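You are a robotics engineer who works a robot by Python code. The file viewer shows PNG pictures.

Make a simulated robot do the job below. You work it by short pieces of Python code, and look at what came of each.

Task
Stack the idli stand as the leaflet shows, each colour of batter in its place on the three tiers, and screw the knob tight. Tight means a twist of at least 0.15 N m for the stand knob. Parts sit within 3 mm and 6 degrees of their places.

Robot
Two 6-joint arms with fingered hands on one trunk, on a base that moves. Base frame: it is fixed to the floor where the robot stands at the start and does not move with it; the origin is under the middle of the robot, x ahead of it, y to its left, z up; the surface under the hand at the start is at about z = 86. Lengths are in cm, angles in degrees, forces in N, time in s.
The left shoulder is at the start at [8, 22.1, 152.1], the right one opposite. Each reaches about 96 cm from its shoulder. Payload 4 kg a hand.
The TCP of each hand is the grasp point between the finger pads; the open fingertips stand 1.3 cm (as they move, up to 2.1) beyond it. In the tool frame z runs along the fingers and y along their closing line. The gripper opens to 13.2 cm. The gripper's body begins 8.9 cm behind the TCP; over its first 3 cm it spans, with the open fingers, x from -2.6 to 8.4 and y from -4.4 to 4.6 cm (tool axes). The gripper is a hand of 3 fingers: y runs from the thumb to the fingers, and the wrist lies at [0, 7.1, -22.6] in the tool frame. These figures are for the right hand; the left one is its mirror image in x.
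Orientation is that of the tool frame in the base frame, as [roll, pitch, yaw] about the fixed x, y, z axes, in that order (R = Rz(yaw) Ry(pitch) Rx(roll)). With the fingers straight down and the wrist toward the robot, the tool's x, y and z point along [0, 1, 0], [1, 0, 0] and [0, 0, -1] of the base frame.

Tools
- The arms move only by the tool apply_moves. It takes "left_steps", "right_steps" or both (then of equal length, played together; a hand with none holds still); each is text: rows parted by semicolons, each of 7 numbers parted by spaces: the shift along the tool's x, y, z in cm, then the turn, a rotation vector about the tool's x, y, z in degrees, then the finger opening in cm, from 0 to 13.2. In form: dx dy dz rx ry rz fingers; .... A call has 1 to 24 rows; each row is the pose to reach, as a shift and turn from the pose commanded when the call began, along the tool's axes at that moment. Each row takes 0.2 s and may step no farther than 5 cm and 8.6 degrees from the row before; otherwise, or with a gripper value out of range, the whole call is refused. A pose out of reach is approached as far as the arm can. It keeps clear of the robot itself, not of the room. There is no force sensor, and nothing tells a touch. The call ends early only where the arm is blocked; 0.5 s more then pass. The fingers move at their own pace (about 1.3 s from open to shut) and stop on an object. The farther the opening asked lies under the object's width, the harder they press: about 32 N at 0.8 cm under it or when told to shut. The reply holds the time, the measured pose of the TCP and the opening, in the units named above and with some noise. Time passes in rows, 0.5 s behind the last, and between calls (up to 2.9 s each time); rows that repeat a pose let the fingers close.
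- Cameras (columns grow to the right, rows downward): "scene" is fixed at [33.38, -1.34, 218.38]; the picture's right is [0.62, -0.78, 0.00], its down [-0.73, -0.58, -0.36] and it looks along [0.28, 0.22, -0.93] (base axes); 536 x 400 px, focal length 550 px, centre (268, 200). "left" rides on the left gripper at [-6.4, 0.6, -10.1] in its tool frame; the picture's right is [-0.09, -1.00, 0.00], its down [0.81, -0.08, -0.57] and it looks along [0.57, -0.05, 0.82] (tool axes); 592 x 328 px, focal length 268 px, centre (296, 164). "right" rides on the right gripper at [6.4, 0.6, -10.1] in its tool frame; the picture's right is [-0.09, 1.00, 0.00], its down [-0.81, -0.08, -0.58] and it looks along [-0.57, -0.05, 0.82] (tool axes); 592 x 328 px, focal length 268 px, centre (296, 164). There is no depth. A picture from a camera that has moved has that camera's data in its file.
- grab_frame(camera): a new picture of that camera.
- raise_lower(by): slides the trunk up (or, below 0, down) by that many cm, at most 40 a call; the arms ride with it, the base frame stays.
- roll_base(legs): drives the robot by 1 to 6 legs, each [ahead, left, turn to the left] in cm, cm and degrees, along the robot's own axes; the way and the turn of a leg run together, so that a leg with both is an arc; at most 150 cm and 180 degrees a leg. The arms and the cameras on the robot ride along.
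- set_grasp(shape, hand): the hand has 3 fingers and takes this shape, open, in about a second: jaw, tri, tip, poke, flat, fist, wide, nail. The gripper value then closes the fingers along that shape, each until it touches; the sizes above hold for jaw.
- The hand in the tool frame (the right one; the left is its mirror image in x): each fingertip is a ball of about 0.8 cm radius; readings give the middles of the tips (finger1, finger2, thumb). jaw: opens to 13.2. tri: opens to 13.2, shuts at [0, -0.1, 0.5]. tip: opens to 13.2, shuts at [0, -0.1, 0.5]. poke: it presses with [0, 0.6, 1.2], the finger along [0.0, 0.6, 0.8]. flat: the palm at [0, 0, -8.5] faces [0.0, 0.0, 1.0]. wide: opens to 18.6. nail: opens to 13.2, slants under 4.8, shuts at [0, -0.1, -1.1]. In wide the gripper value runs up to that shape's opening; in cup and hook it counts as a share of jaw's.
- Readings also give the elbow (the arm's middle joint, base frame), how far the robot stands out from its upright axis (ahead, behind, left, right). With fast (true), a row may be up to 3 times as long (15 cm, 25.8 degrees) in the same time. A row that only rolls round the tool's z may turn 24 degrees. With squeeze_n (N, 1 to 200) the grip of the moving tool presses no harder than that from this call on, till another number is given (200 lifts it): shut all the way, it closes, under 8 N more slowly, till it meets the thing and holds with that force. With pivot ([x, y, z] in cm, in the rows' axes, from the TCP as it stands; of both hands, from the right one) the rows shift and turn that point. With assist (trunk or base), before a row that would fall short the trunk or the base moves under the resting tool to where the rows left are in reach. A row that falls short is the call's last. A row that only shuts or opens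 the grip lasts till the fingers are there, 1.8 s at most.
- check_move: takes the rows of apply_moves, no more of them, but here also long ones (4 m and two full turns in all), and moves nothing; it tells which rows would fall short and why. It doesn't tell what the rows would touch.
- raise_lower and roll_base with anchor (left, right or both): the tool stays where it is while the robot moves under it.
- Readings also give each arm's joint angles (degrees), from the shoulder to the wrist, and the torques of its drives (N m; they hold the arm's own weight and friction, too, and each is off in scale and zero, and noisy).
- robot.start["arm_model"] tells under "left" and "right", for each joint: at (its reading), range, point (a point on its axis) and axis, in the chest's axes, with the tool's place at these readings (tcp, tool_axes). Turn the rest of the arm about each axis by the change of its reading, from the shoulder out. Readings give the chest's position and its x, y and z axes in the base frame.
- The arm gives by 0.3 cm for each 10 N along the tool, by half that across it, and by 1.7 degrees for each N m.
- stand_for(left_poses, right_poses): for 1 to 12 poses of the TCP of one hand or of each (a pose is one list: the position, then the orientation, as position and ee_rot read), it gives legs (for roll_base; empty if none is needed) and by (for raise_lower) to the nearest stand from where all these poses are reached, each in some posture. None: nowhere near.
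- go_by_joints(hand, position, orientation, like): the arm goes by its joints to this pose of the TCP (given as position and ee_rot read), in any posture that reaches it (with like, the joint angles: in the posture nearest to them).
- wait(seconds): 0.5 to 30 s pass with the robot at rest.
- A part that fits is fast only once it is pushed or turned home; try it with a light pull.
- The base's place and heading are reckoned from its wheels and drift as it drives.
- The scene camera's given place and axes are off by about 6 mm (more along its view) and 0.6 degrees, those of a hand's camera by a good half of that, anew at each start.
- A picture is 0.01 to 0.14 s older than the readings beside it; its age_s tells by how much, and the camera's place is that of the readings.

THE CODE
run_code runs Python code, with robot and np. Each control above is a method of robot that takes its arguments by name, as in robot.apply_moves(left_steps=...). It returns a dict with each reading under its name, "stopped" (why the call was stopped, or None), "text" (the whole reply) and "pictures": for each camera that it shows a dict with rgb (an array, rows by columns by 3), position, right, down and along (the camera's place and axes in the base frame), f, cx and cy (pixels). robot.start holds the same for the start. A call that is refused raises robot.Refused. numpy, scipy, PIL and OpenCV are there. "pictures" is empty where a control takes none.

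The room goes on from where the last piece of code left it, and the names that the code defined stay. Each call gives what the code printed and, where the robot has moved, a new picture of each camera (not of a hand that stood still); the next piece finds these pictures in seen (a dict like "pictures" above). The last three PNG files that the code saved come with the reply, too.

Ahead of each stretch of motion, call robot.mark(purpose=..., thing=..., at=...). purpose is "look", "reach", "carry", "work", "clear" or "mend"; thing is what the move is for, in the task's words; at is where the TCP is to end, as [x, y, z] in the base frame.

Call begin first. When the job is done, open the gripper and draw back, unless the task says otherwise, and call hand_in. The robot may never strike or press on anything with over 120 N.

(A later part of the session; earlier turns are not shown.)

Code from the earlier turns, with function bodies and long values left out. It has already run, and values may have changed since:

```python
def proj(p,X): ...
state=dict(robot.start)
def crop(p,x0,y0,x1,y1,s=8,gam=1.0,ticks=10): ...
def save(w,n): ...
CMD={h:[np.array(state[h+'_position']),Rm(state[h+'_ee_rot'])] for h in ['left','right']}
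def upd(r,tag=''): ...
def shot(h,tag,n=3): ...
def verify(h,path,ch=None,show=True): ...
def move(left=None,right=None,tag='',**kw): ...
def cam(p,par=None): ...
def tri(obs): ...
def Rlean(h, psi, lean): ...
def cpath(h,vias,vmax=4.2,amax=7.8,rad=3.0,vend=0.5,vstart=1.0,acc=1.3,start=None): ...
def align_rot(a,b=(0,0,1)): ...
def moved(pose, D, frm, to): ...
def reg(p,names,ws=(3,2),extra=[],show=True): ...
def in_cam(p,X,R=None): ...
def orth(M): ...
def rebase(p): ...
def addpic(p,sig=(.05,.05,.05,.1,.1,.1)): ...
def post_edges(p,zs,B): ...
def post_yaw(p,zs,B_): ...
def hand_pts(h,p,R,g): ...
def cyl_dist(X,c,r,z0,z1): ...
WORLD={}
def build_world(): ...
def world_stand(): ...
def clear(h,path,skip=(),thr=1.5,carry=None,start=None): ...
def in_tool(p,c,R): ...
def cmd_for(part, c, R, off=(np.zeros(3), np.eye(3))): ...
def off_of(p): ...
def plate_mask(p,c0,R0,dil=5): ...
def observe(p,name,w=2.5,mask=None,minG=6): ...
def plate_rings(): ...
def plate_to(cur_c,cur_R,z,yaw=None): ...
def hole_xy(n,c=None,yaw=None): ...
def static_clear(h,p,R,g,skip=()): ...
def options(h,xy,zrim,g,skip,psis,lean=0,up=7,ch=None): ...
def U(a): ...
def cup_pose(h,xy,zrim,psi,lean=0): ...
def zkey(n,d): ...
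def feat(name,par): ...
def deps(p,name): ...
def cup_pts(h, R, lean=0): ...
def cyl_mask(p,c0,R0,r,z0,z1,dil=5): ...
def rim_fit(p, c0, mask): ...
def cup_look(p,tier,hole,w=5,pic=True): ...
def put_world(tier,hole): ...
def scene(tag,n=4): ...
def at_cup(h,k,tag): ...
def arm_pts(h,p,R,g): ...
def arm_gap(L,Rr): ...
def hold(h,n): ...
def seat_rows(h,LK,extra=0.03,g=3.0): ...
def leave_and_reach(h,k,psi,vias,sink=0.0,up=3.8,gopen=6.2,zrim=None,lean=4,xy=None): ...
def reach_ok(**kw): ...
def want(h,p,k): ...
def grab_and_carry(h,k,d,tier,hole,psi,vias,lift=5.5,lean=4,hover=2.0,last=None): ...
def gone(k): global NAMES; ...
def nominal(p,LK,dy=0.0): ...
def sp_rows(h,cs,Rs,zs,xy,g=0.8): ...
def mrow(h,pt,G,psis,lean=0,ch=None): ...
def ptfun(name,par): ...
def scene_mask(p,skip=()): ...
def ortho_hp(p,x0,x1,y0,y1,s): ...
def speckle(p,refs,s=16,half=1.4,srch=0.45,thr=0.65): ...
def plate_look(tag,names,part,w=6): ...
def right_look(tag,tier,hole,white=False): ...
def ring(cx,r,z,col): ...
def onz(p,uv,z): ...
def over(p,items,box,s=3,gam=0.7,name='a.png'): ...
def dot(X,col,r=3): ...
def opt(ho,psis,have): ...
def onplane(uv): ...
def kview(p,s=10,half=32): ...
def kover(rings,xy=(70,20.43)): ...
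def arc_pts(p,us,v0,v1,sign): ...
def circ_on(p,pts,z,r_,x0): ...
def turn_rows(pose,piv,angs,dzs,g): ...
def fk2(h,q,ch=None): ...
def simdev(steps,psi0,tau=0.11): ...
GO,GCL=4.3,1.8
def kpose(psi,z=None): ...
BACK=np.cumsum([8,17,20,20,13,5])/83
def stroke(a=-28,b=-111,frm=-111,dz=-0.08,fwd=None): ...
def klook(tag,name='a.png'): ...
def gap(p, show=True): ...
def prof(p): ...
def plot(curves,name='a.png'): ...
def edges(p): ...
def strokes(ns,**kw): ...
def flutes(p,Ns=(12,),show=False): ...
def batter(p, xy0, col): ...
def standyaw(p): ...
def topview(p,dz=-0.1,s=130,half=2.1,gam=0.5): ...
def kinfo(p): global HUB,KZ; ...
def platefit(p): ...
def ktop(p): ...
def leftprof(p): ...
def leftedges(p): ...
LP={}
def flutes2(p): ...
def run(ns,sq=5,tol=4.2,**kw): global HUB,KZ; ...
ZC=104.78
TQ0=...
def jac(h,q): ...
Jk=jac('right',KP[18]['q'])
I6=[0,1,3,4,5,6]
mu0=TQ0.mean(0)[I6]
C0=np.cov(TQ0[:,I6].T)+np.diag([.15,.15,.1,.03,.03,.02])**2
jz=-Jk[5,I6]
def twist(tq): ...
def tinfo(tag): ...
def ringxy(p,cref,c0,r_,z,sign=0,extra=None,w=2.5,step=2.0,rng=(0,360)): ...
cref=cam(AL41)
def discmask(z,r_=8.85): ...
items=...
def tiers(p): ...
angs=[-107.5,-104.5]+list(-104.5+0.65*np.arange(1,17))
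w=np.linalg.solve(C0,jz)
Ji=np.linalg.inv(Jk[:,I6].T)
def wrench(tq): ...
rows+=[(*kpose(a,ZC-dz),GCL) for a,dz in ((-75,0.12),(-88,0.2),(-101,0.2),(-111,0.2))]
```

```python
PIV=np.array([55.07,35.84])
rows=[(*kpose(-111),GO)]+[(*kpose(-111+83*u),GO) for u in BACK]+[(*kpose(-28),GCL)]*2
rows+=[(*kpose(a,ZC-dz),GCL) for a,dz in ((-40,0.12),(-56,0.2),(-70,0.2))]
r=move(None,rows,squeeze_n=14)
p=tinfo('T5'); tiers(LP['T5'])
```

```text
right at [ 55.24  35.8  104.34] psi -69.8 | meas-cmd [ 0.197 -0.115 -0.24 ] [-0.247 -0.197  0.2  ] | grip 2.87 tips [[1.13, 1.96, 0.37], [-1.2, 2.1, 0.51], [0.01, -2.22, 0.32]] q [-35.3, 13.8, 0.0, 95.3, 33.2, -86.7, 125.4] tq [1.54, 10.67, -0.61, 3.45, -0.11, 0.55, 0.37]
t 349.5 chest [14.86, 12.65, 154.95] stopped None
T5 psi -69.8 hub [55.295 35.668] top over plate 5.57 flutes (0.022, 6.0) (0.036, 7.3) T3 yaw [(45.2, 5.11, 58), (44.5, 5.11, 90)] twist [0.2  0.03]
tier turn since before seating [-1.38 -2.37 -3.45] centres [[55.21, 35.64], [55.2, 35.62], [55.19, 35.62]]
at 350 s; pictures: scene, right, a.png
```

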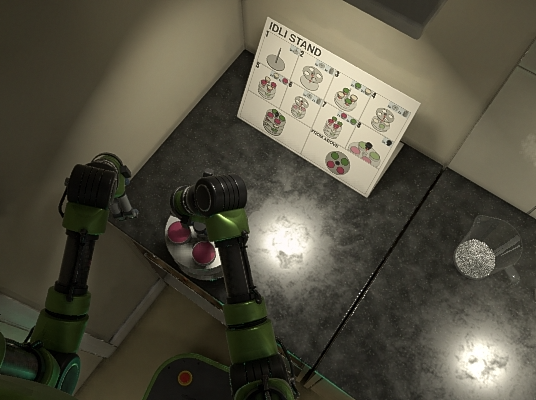

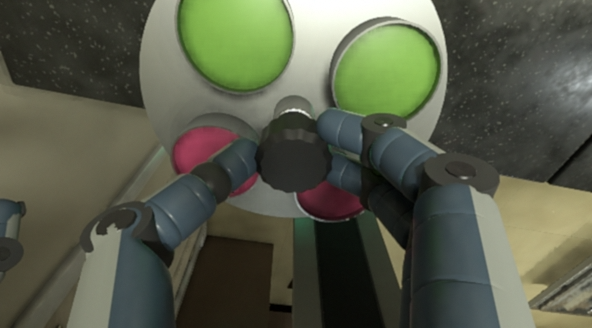

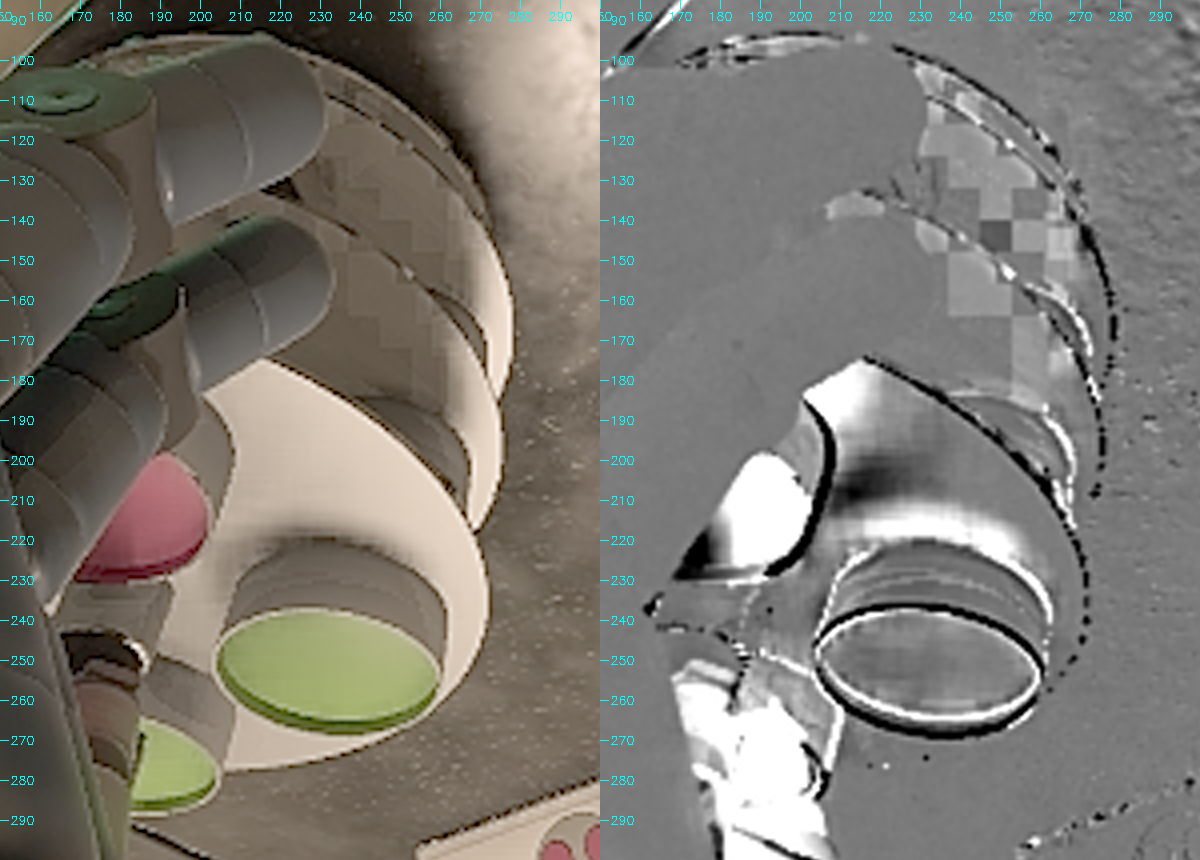

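```python
r=move(None,[(*kpose(a,ZC-0.2),GCL) for a in (-83,-98,-111)]); print(wrench(state['right_joint torques']))
p=tinfo('T6'); tiers(LP['T6'])
```

```text
right at [ 55.42  35.81 104.31] psi -110.6 | meas-cmd [ 0.321 -0.105 -0.27 ] [-0.084 -0.503  0.4  ] | grip 2.85 tips [[1.13, 1.96, 0.37], [-1.2, 2.1, 0.51], [-0.04, -2.09, 0.29]] q [-40.4, 9.2, 0.0, 101.3, 8.7, -71.2, 166.5] tq [0.08, 9.88, -0.45, 3.49, 0.24, 0.39, 0.69]
t 350.8 chest [14.89, 12.6, 154.95] stopped None
[-2.476  1.274 -0.457 -0.393  0.006 -0.395]
T6 psi -110.6 hub [55.298 35.616] top over plate 5.51 flutes (0.022, 10.7) (0.034, 13.3) T3 yaw [(43.9, 5.11, 74), (42.6, 5.08, 52)] twist [0.29 0.03]
tier turn since before seating [-1.52 -3.36 -4.84] centres [[55.18, 35.68], [55.17, 35.67], [55.14, 35.67]]
at 351 s; pictures: scene, right, a.png
```

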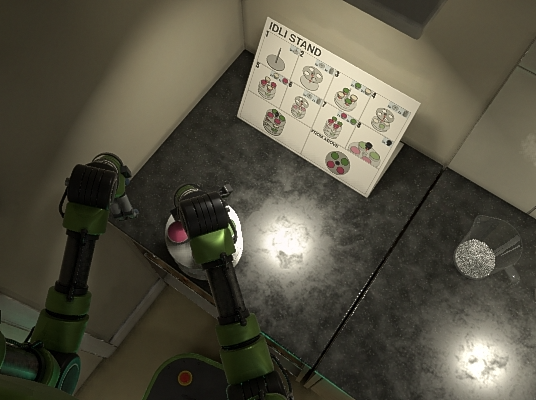

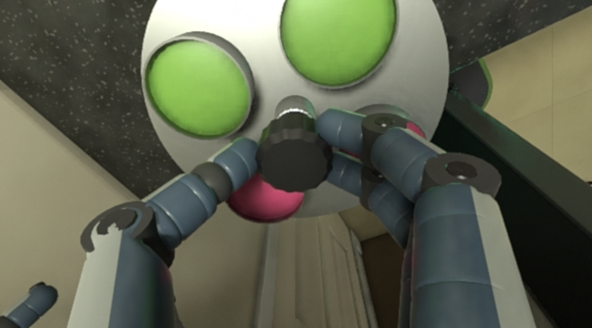

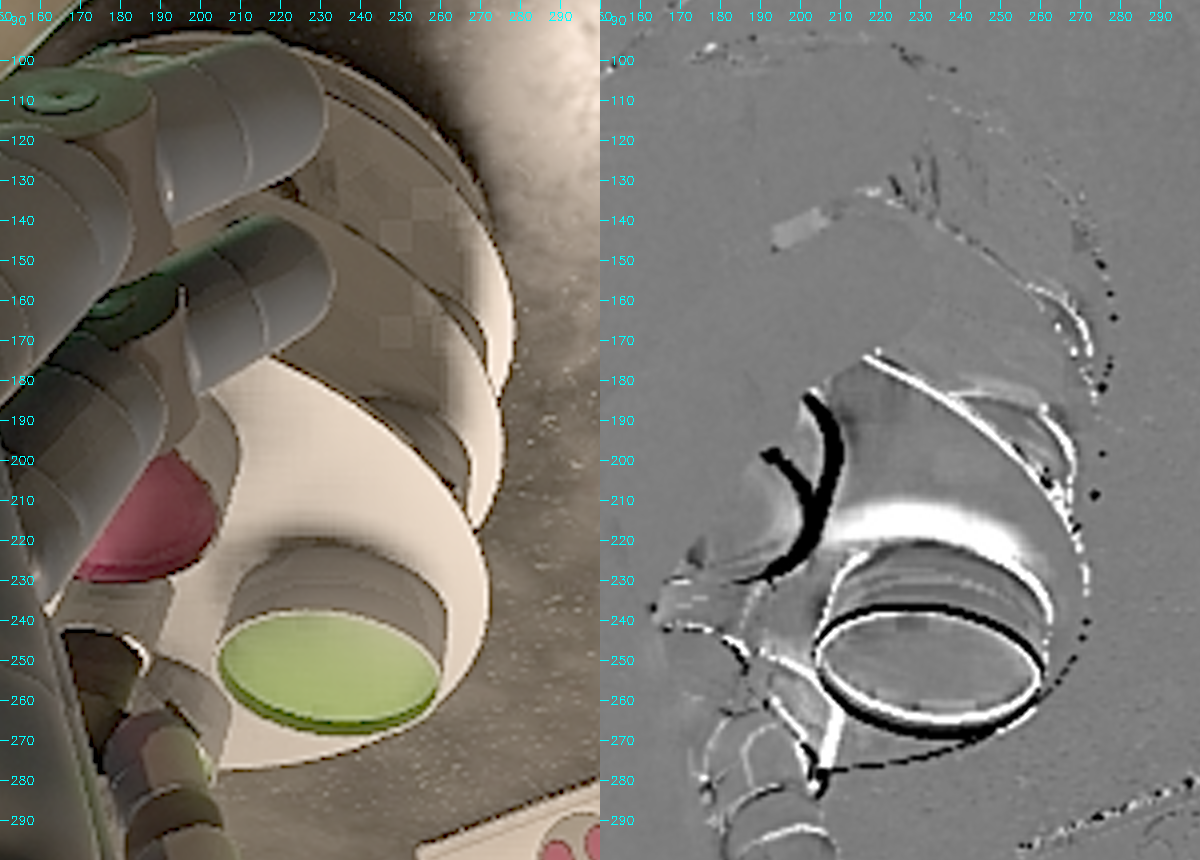

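```python
robot.mark(purpose="mend", thing="stand knob (ease back to bring the crept plates into line)", at=[float(x) for x in kpose(-91,ZC-0.2)[0]])
angs=[-107.3,-104.0]+list(-104.0+0.6*np.arange(1,23))
r=move(None,[(*kpose(a,ZC-0.2),GCL) for a in angs])
p=tinfo('T7'); tiers(LP['T7'])
```

```text
right at [ 55.36  35.8  104.43] psi -91.2 | meas-cmd [ 0.289 -0.12  -0.15 ] [-0.209 -0.496 -0.401] | grip 2.91 tips [[1.13, 1.96, 0.37], [-1.2, 2.1, 0.51], [-0.04, -2.09, 0.29]] q [-37.7, 10.8, 0.0, 99.2, 22.2, -76.7, 145.5] tq [1.12, 10.73, -0.49, 3.18, 0.32, 0.37, 0.08]
t 355.8 chest [14.99, 12.69, 155.06] stopped None
T7 psi -91.1 hub [55.37  35.709] top over plate 5.51 flutes (0.022, 1.7) (0.019, 7.5) T3 yaw [(52.3, 5.13, 73), (50.9, 5.11, 62)] twist [-0.28  0.03]
tier turn since before seating [1.67 3.16 4.16] centres [[55.2, 35.69], [55.19, 35.68], [55.16, 35.68]]
at 356 s; pictures: scene, right, a.png
```

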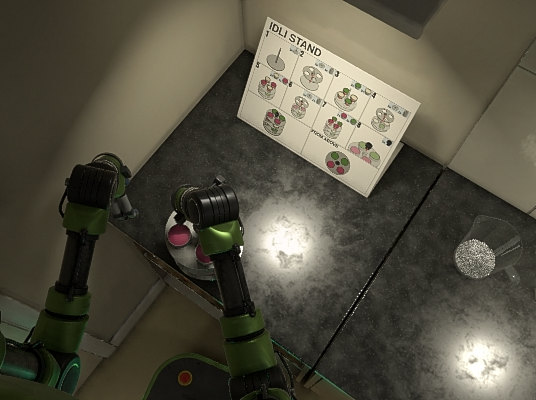

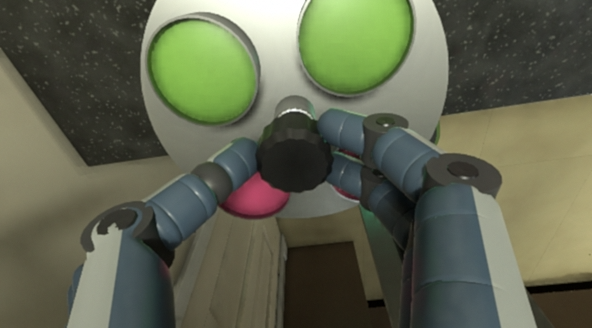

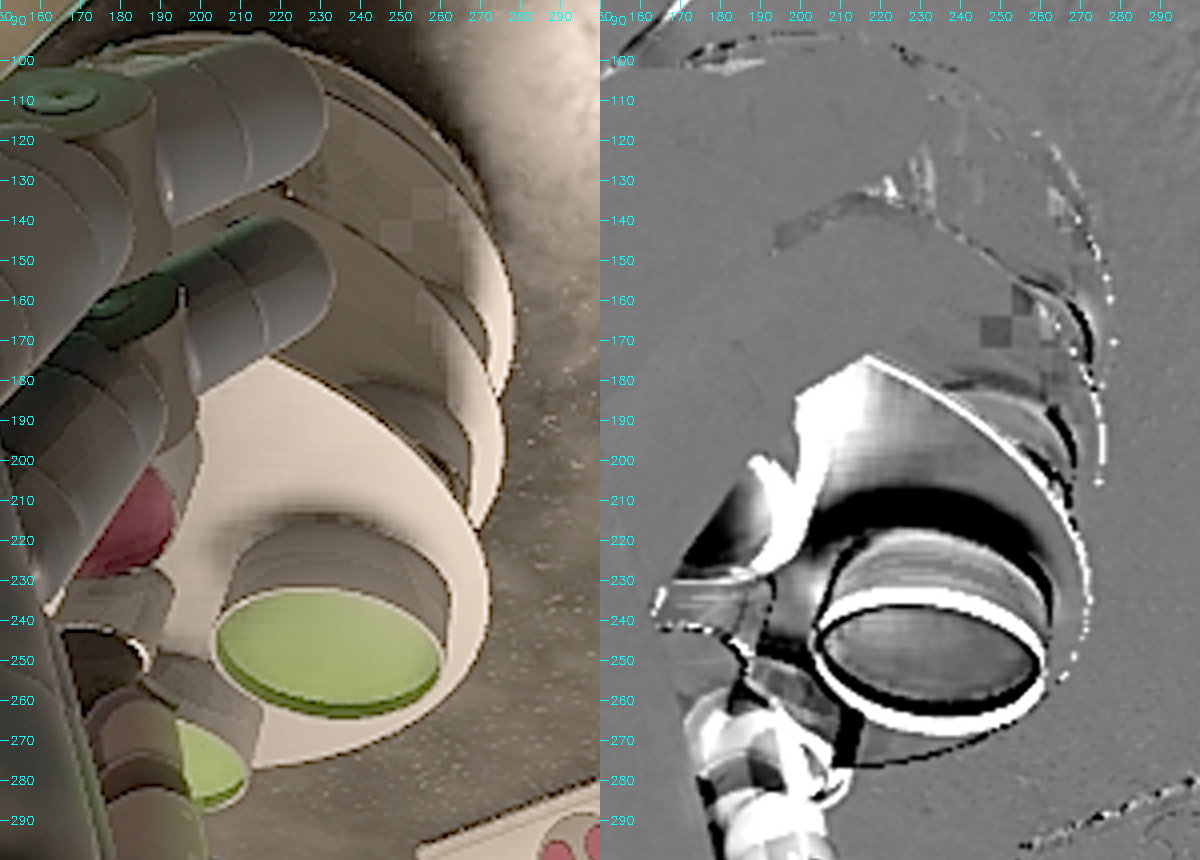

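```python
robot.mark(purpose="work", thing="stand knob (tighten)", at=[float(x) for x in kpose(-111,ZC-0.2)[0]])
rows=[(*kpose(-91),GO)]+[(*kpose(a),GO) for a in (-84,-70,-57,-51)]+[(*kpose(-51),GCL)]*2
rows+=[(*kpose(a,ZC-dz),GCL) for a,dz in ((-58,0.12),(-68,0.2),(-78,0.2),(-88,0.2),(-96,0.2))]
r=move(None,rows,squeeze_n=16)
p=tinfo('T8'); tiers(LP['T8'])
```

```text
right at [ 55.37  35.77 104.43] psi -95.5 | meas-cmd [ 0.292 -0.15  -0.15 ] [-0.06  -0.597  0.5  ] | grip 2.86 tips [[1.13, 1.96, 0.37], [-1.2, 2.1, 0.51], [-0.04, -2.09, 0.29]] q [-38.2, 10.2, 0.0, 100.0, 19.5, -75.0, 149.9] tq [-0.22, 9.4, -0.5, 3.58, 0.36, 0.37, 0.78]
t 359.4 chest [15.03, 12.71, 155.06] stopped None
T8 psi -95.5 hub [55.325 35.617] top over plate 5.53 flutes (0.023, 6.0) (0.033, 6.6) T3 yaw [(49.8, 5.09, 90), (48.1, 5.11, 59)] twist [0.31 0.03]
tier turn since before seating [0.46 0.15 1.49] centres [[55.18, 35.68], [55.18, 35.67], [55.14, 35.68]]
at 359 s; pictures: scene, right, a.png
```

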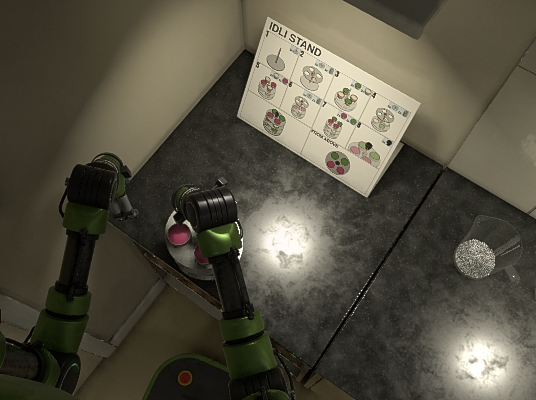

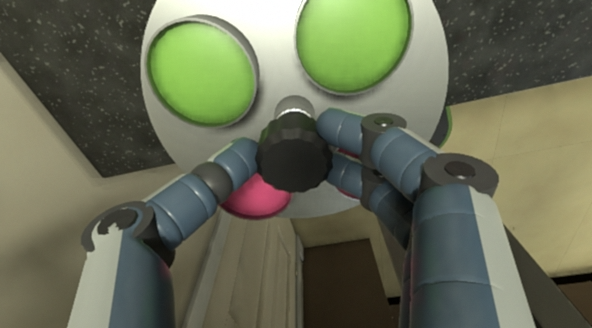

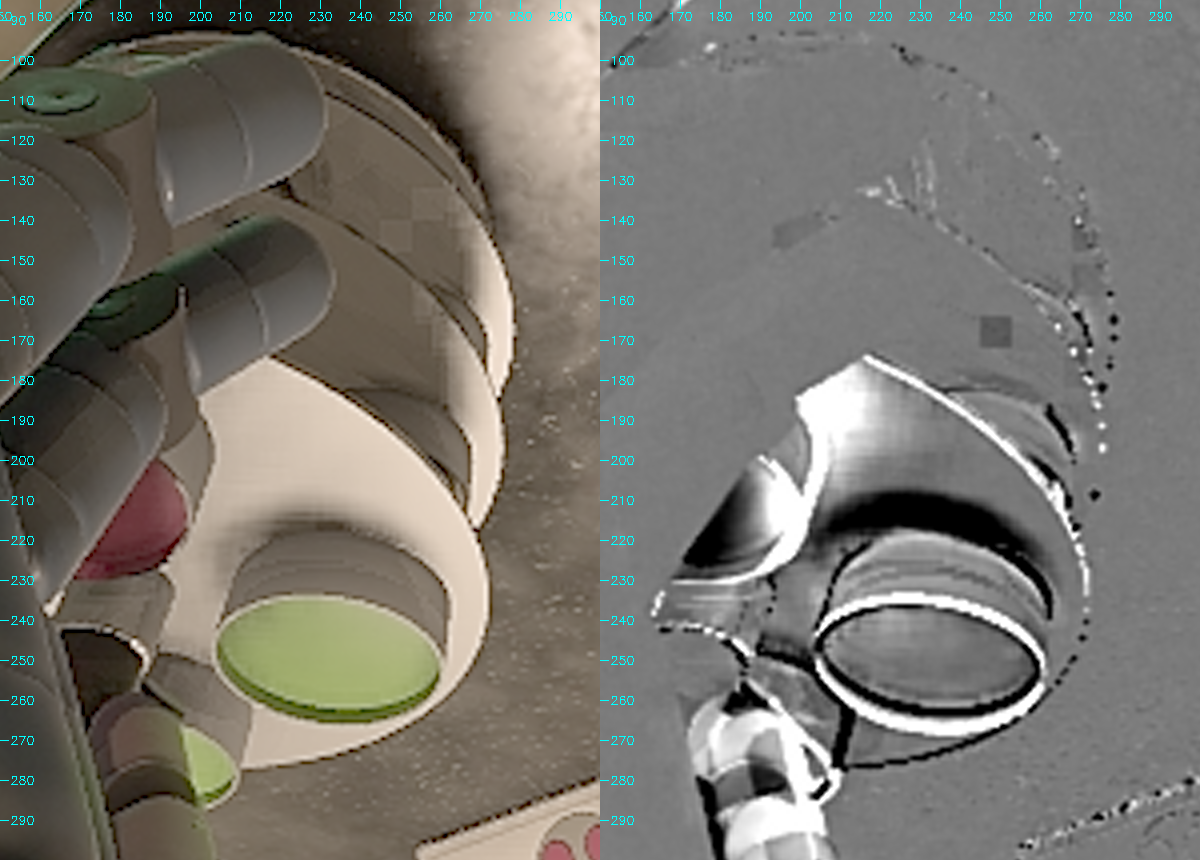

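```python
r=move(None,[(*kpose(a,ZC-0.2),GCL) for a in (-104,-111)]); print(wrench(state['right_joint torques']))
p=tinfo('T9'); tiers(LP['T9'])
```

```text
right at [ 55.33  35.83 104.35] psi -110.5 | meas-cmd [ 0.231 -0.085 -0.23 ] [ 0.045 -0.445  0.501] | grip 2.86 tips [[1.13, 1.96, 0.37], [-1.2, 2.1, 0.51], [-0.04, -2.09, 0.29]] q [-40.3, 9.0, 0.0, 101.5, 9.0, -71.1, 166.2] tq [-0.15, 9.56, -0.45, 4.29, 0.33, 0.36, 0.82]
t 360.2 chest [15.05, 12.73, 154.92] stopped None
[-5.011 -1.257  1.173  0.098 -0.395 -0.555]
T9 psi -110.4 hub [55.283 35.61 ] top over plate 5.54 flutes (0.022, 14.8) (0.035, 15.8) T3 yaw [(48.2, 5.08, 75), (47.0, 5.05, 52)] twist [0.36 0.03]
tier turn since before seating [-0.26 -1.42 -0.34] centres [[55.18, 35.67], [55.16, 35.67], [55.14, 35.67]]
at 360 s; pictures: scene, right, a.png
```

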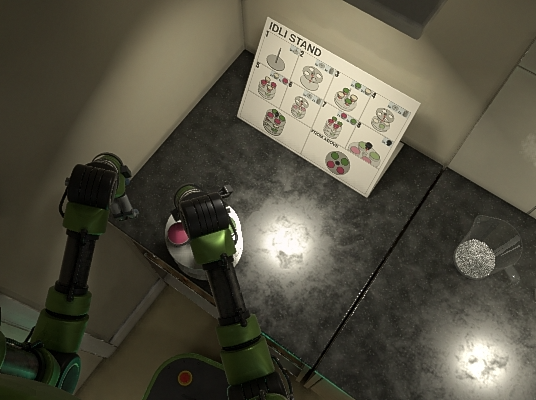

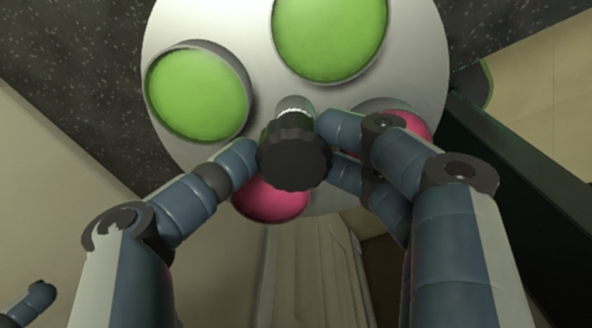

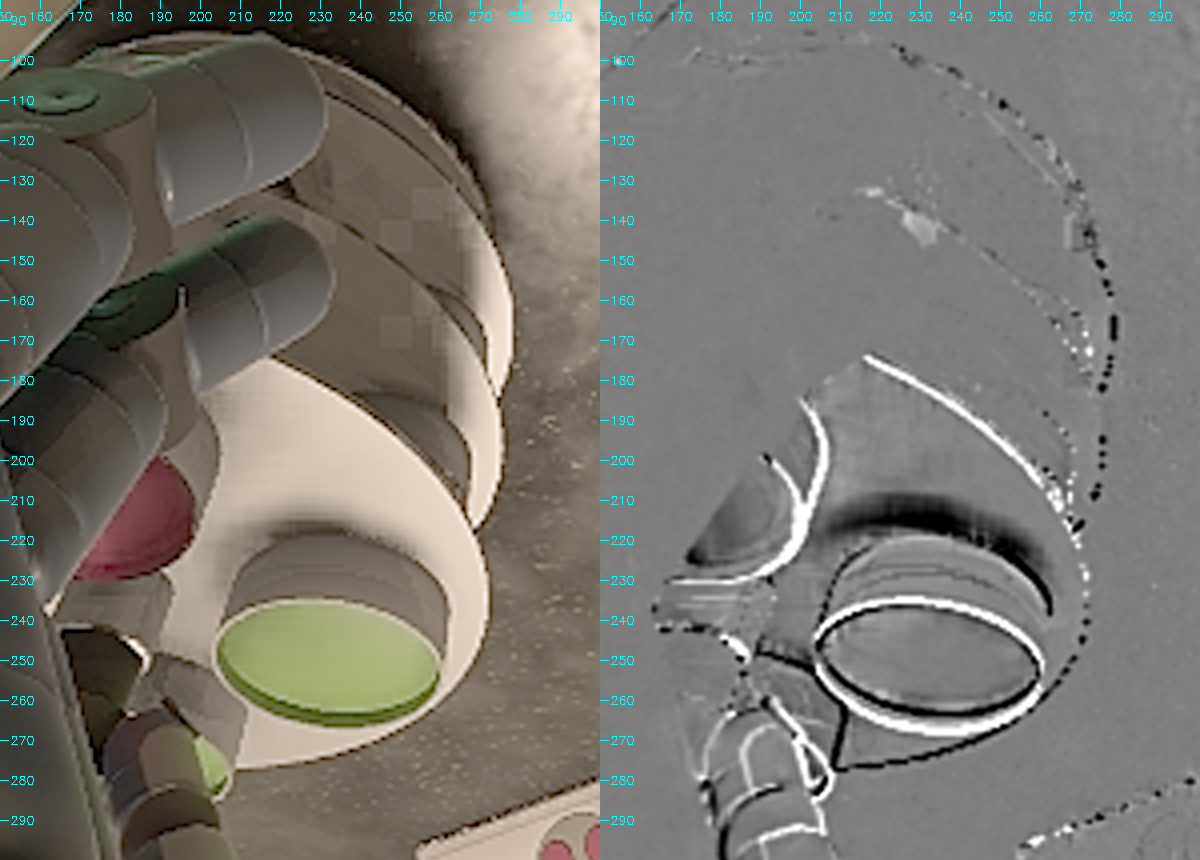

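```python
WORLD['knobOn']=(np.array([55.2,35.65]),1.68,103.35,105.2); put_world('T3','BR')
p0,R0=CMD['right']; endp=np.array([70.0,22.0,110.0]); Re=Rlean('right',-112,0)
rel=[(p0,R0,4.6)]
path=rel+cpath('right',[(p0+[0,0,4.6],R0,5.5,2.0),(endp,Re,9.0)],start=rel[-1],rad=2.0)
verify('right',path); clear('right',path[1:],thr=3,start=rel[0]); arm_gap(None,path)
if reach_ok(right=path):
    robot.mark(purpose="clear", thing="stand knob", at=[float(x) for x in endp])
    r=move(None,path)
    FR_=shot('right','final',6); addpic(FR_); FL_=shot('left','final',8); SF=scene('final',6); tiers(FL_)
    u,v=proj(cam(FR_),np.array([[55.2,35.6,96.0]]))[0]; print(u,v)
    save(crop(FR_,max(0,int(u)-110),max(0,int(v)-100),min(592,int(u)+110),min(328,int(v)+110),5,0.7),'a.png')
    save(crop(SF,150,180,260,295,8,0.8),'b.png')
    save(np.hstack([crop(q,150,85,300,328,4,0.5) for q in (LP['T9'],FL_)]),'c.png')
```

```text
right rows 11 maxstep 3.79 cm 0.2 deg min margin 3.8 at 2 jump 5 qend [-14.  14.   0. 105.  24. -86. 147.]
  clearance {'knobOn': (0.63, 0), 'stud': (2.29, 0), 'T3BL': (2.37, 0), 'T3FR': (2.37, 0), 'T3BR': (2.65, 0), 'T3hub': (2.8, 0)}
  arm gap 6.9 at 2
right at [ 70.25  21.93 109.93] psi -111.9 | meas-cmd [ 0.25 -0.07 -0.07] [ 0.036 -0.446  0.101] | grip 9.05 tips [[1.16, 5.35, 0.52], [-1.25, 5.19, 0.57], [0.06, -5.4, 0.41]] q [-13.9, 13.9, 0.0, 104.8, 23.5, -85.5, 146.3] tq [0.66, 12.12, -0.41, 3.86, 0.13, 0.46, 0.27]
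t 363.8 chest [15.05, 12.7, 154.93] stopped None
tier turn since before seating [-0.56 -1.57 -0.74] centres [[55.18, 35.7], [55.18, 35.69], [55.14, 35.7]]
252.5347309714981 225.33216560750577
at 364 s; pictures: scene, right, a.png, b.png, c.png
```

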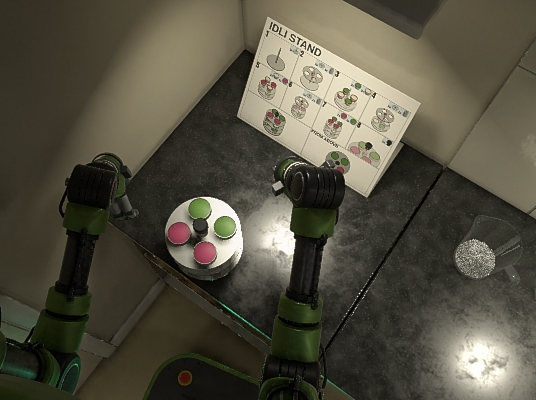

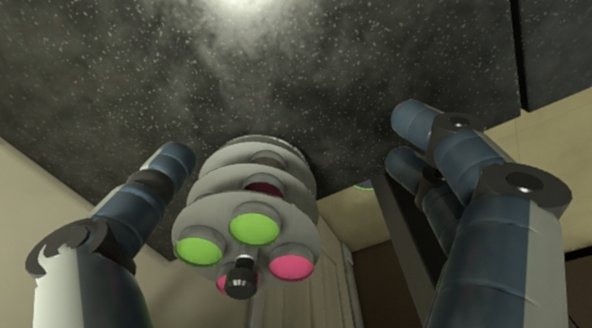

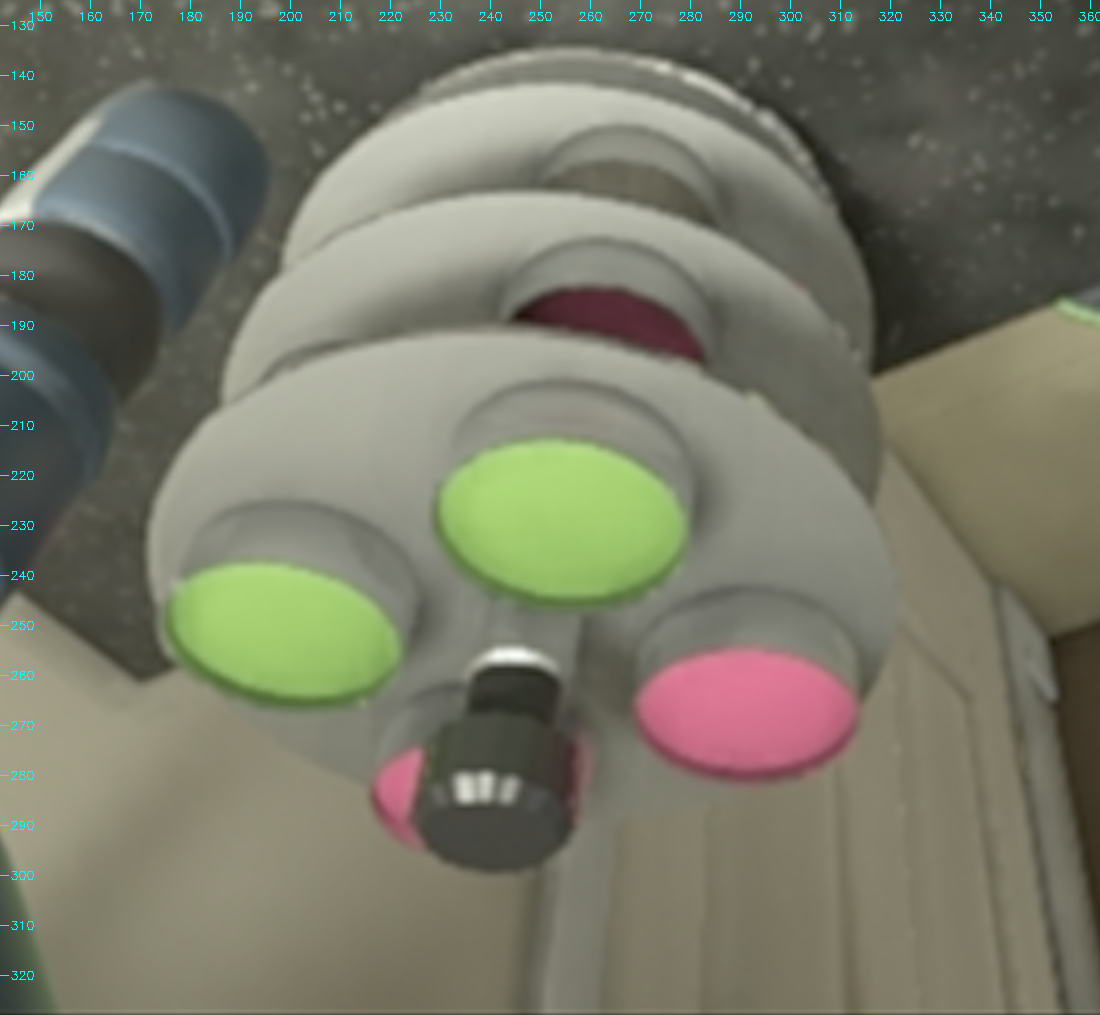

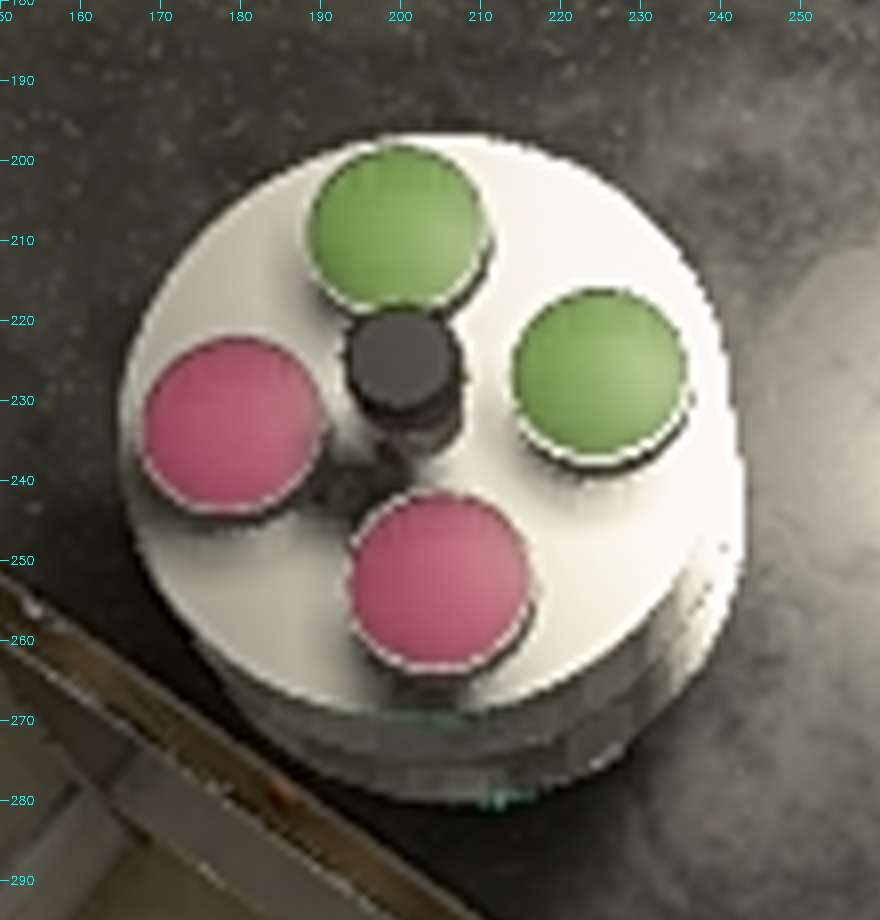

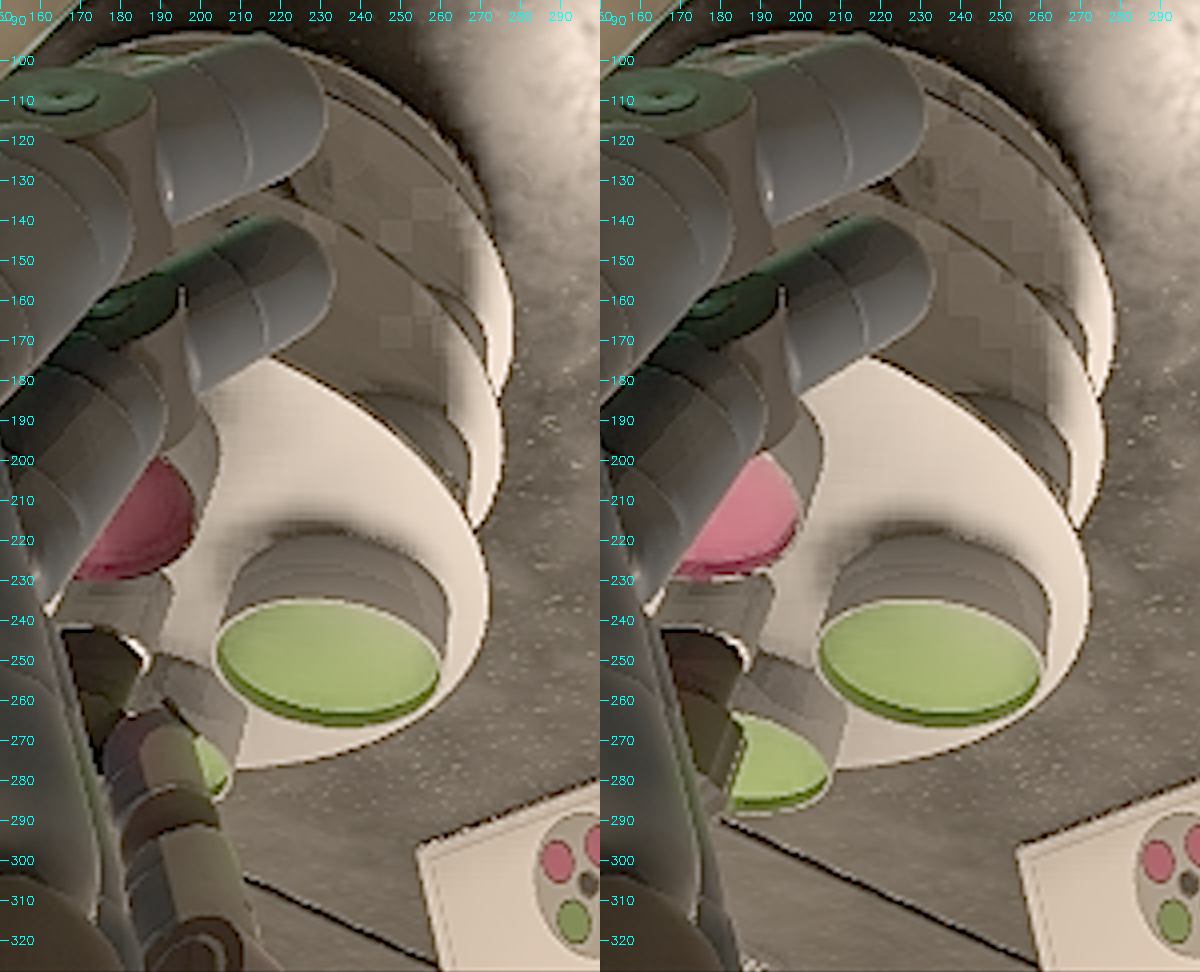

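```python
r=robot.wait(seconds=3); upd(r,'wait')
FR2=shot('right','final2',6); addpic(FR2); FL2=shot('left','final2',8); tiers(FL2)
Bc=np.array([55.25,35.63]); it=[]
for z in (89.65,94.6,99.6):
    it.append(((*Bc,z),8.7,(0,255,255))); it.append(((*hole_xy('BR',Bc,46.4),z+1.77),2.65,(255,255,0)))
for ho in('BL','FL','FR'): it.append(((*hole_xy(ho,Bc,46.4),101.37),2.65,(255,255,0)))
it+=[((*Bc,105.1),1.37,(255,0,0)),((*Bc,101.55),1.15,(255,0,0))]
over(FR2,it,(160,125,330,310),6,0.7,'a.png')
save(np.hstack([crop(q,215,245,275,305,9,0.6) for q in (FR_,FR2)]),'b.png')
s0=robot.start['pictures']['scene']; a=np.asarray(s0['rgb']).astype(float); b=SF['rgb']
save(np.hstack([crop(dict(rgb=x),225,5,536,300,2,0.8,0) for x in (a,b)]),'c.png')
```

```text
tier turn since before seating [-0.5  -1.71 -0.71] centres [[55.18, 35.7], [55.17, 35.69], [55.14, 35.7]]
at 367 s; pictures: scene, a.png, b.png, c.png
```

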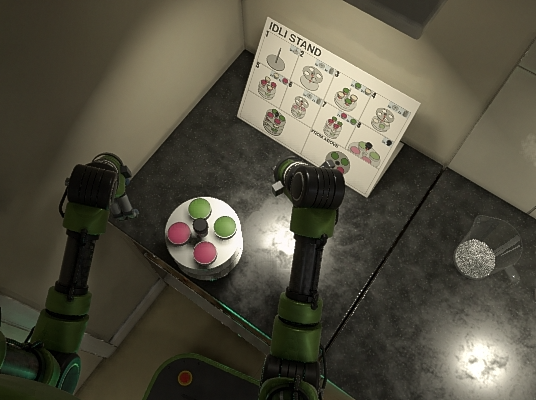

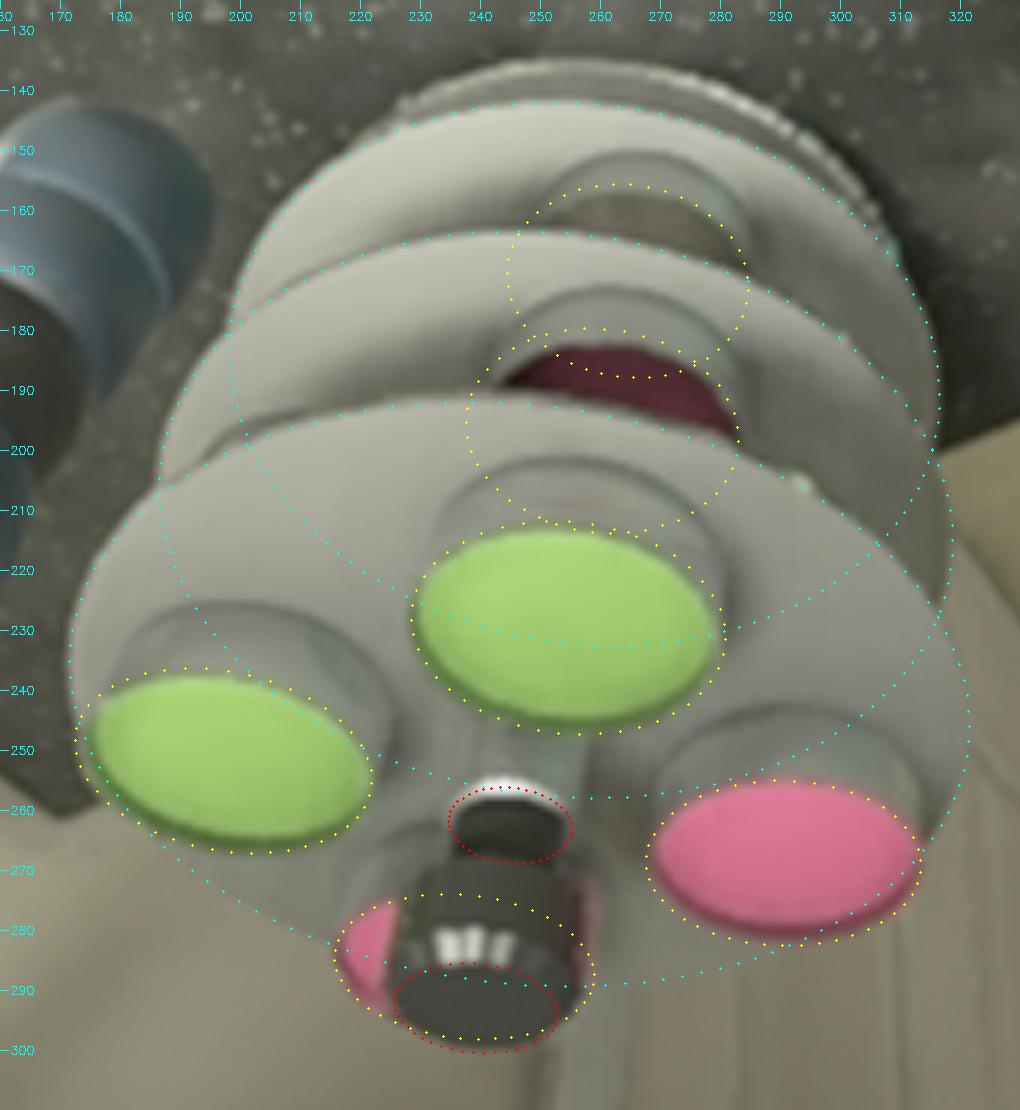

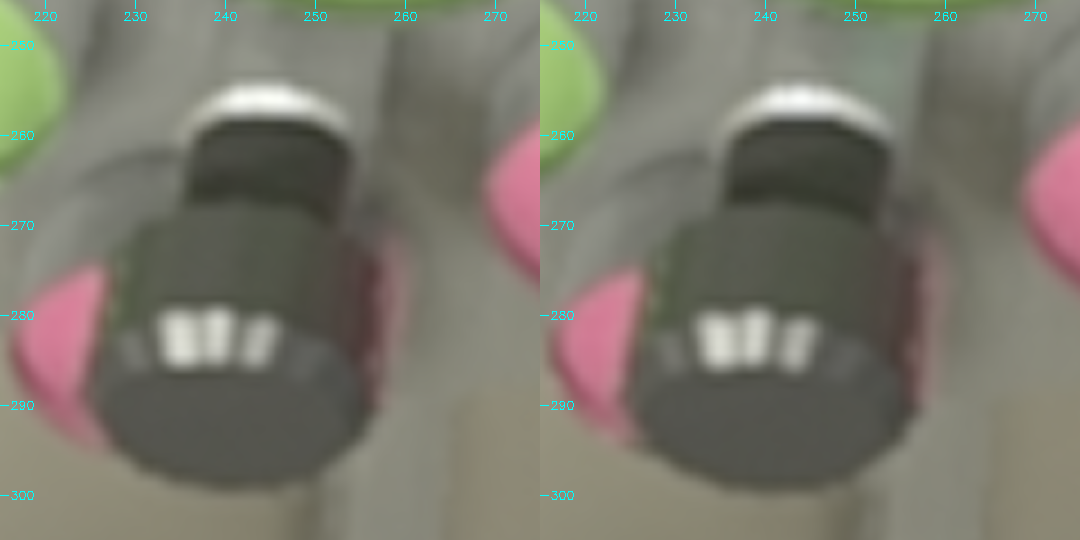

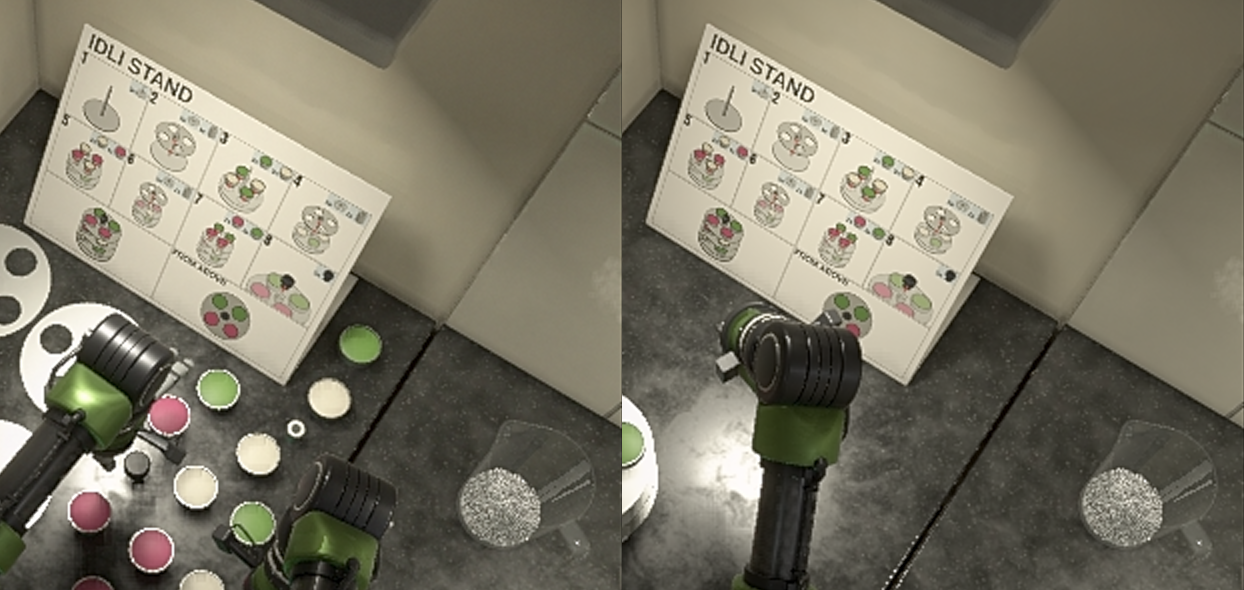

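Request:
hand_in()

```text
Handed in.
```

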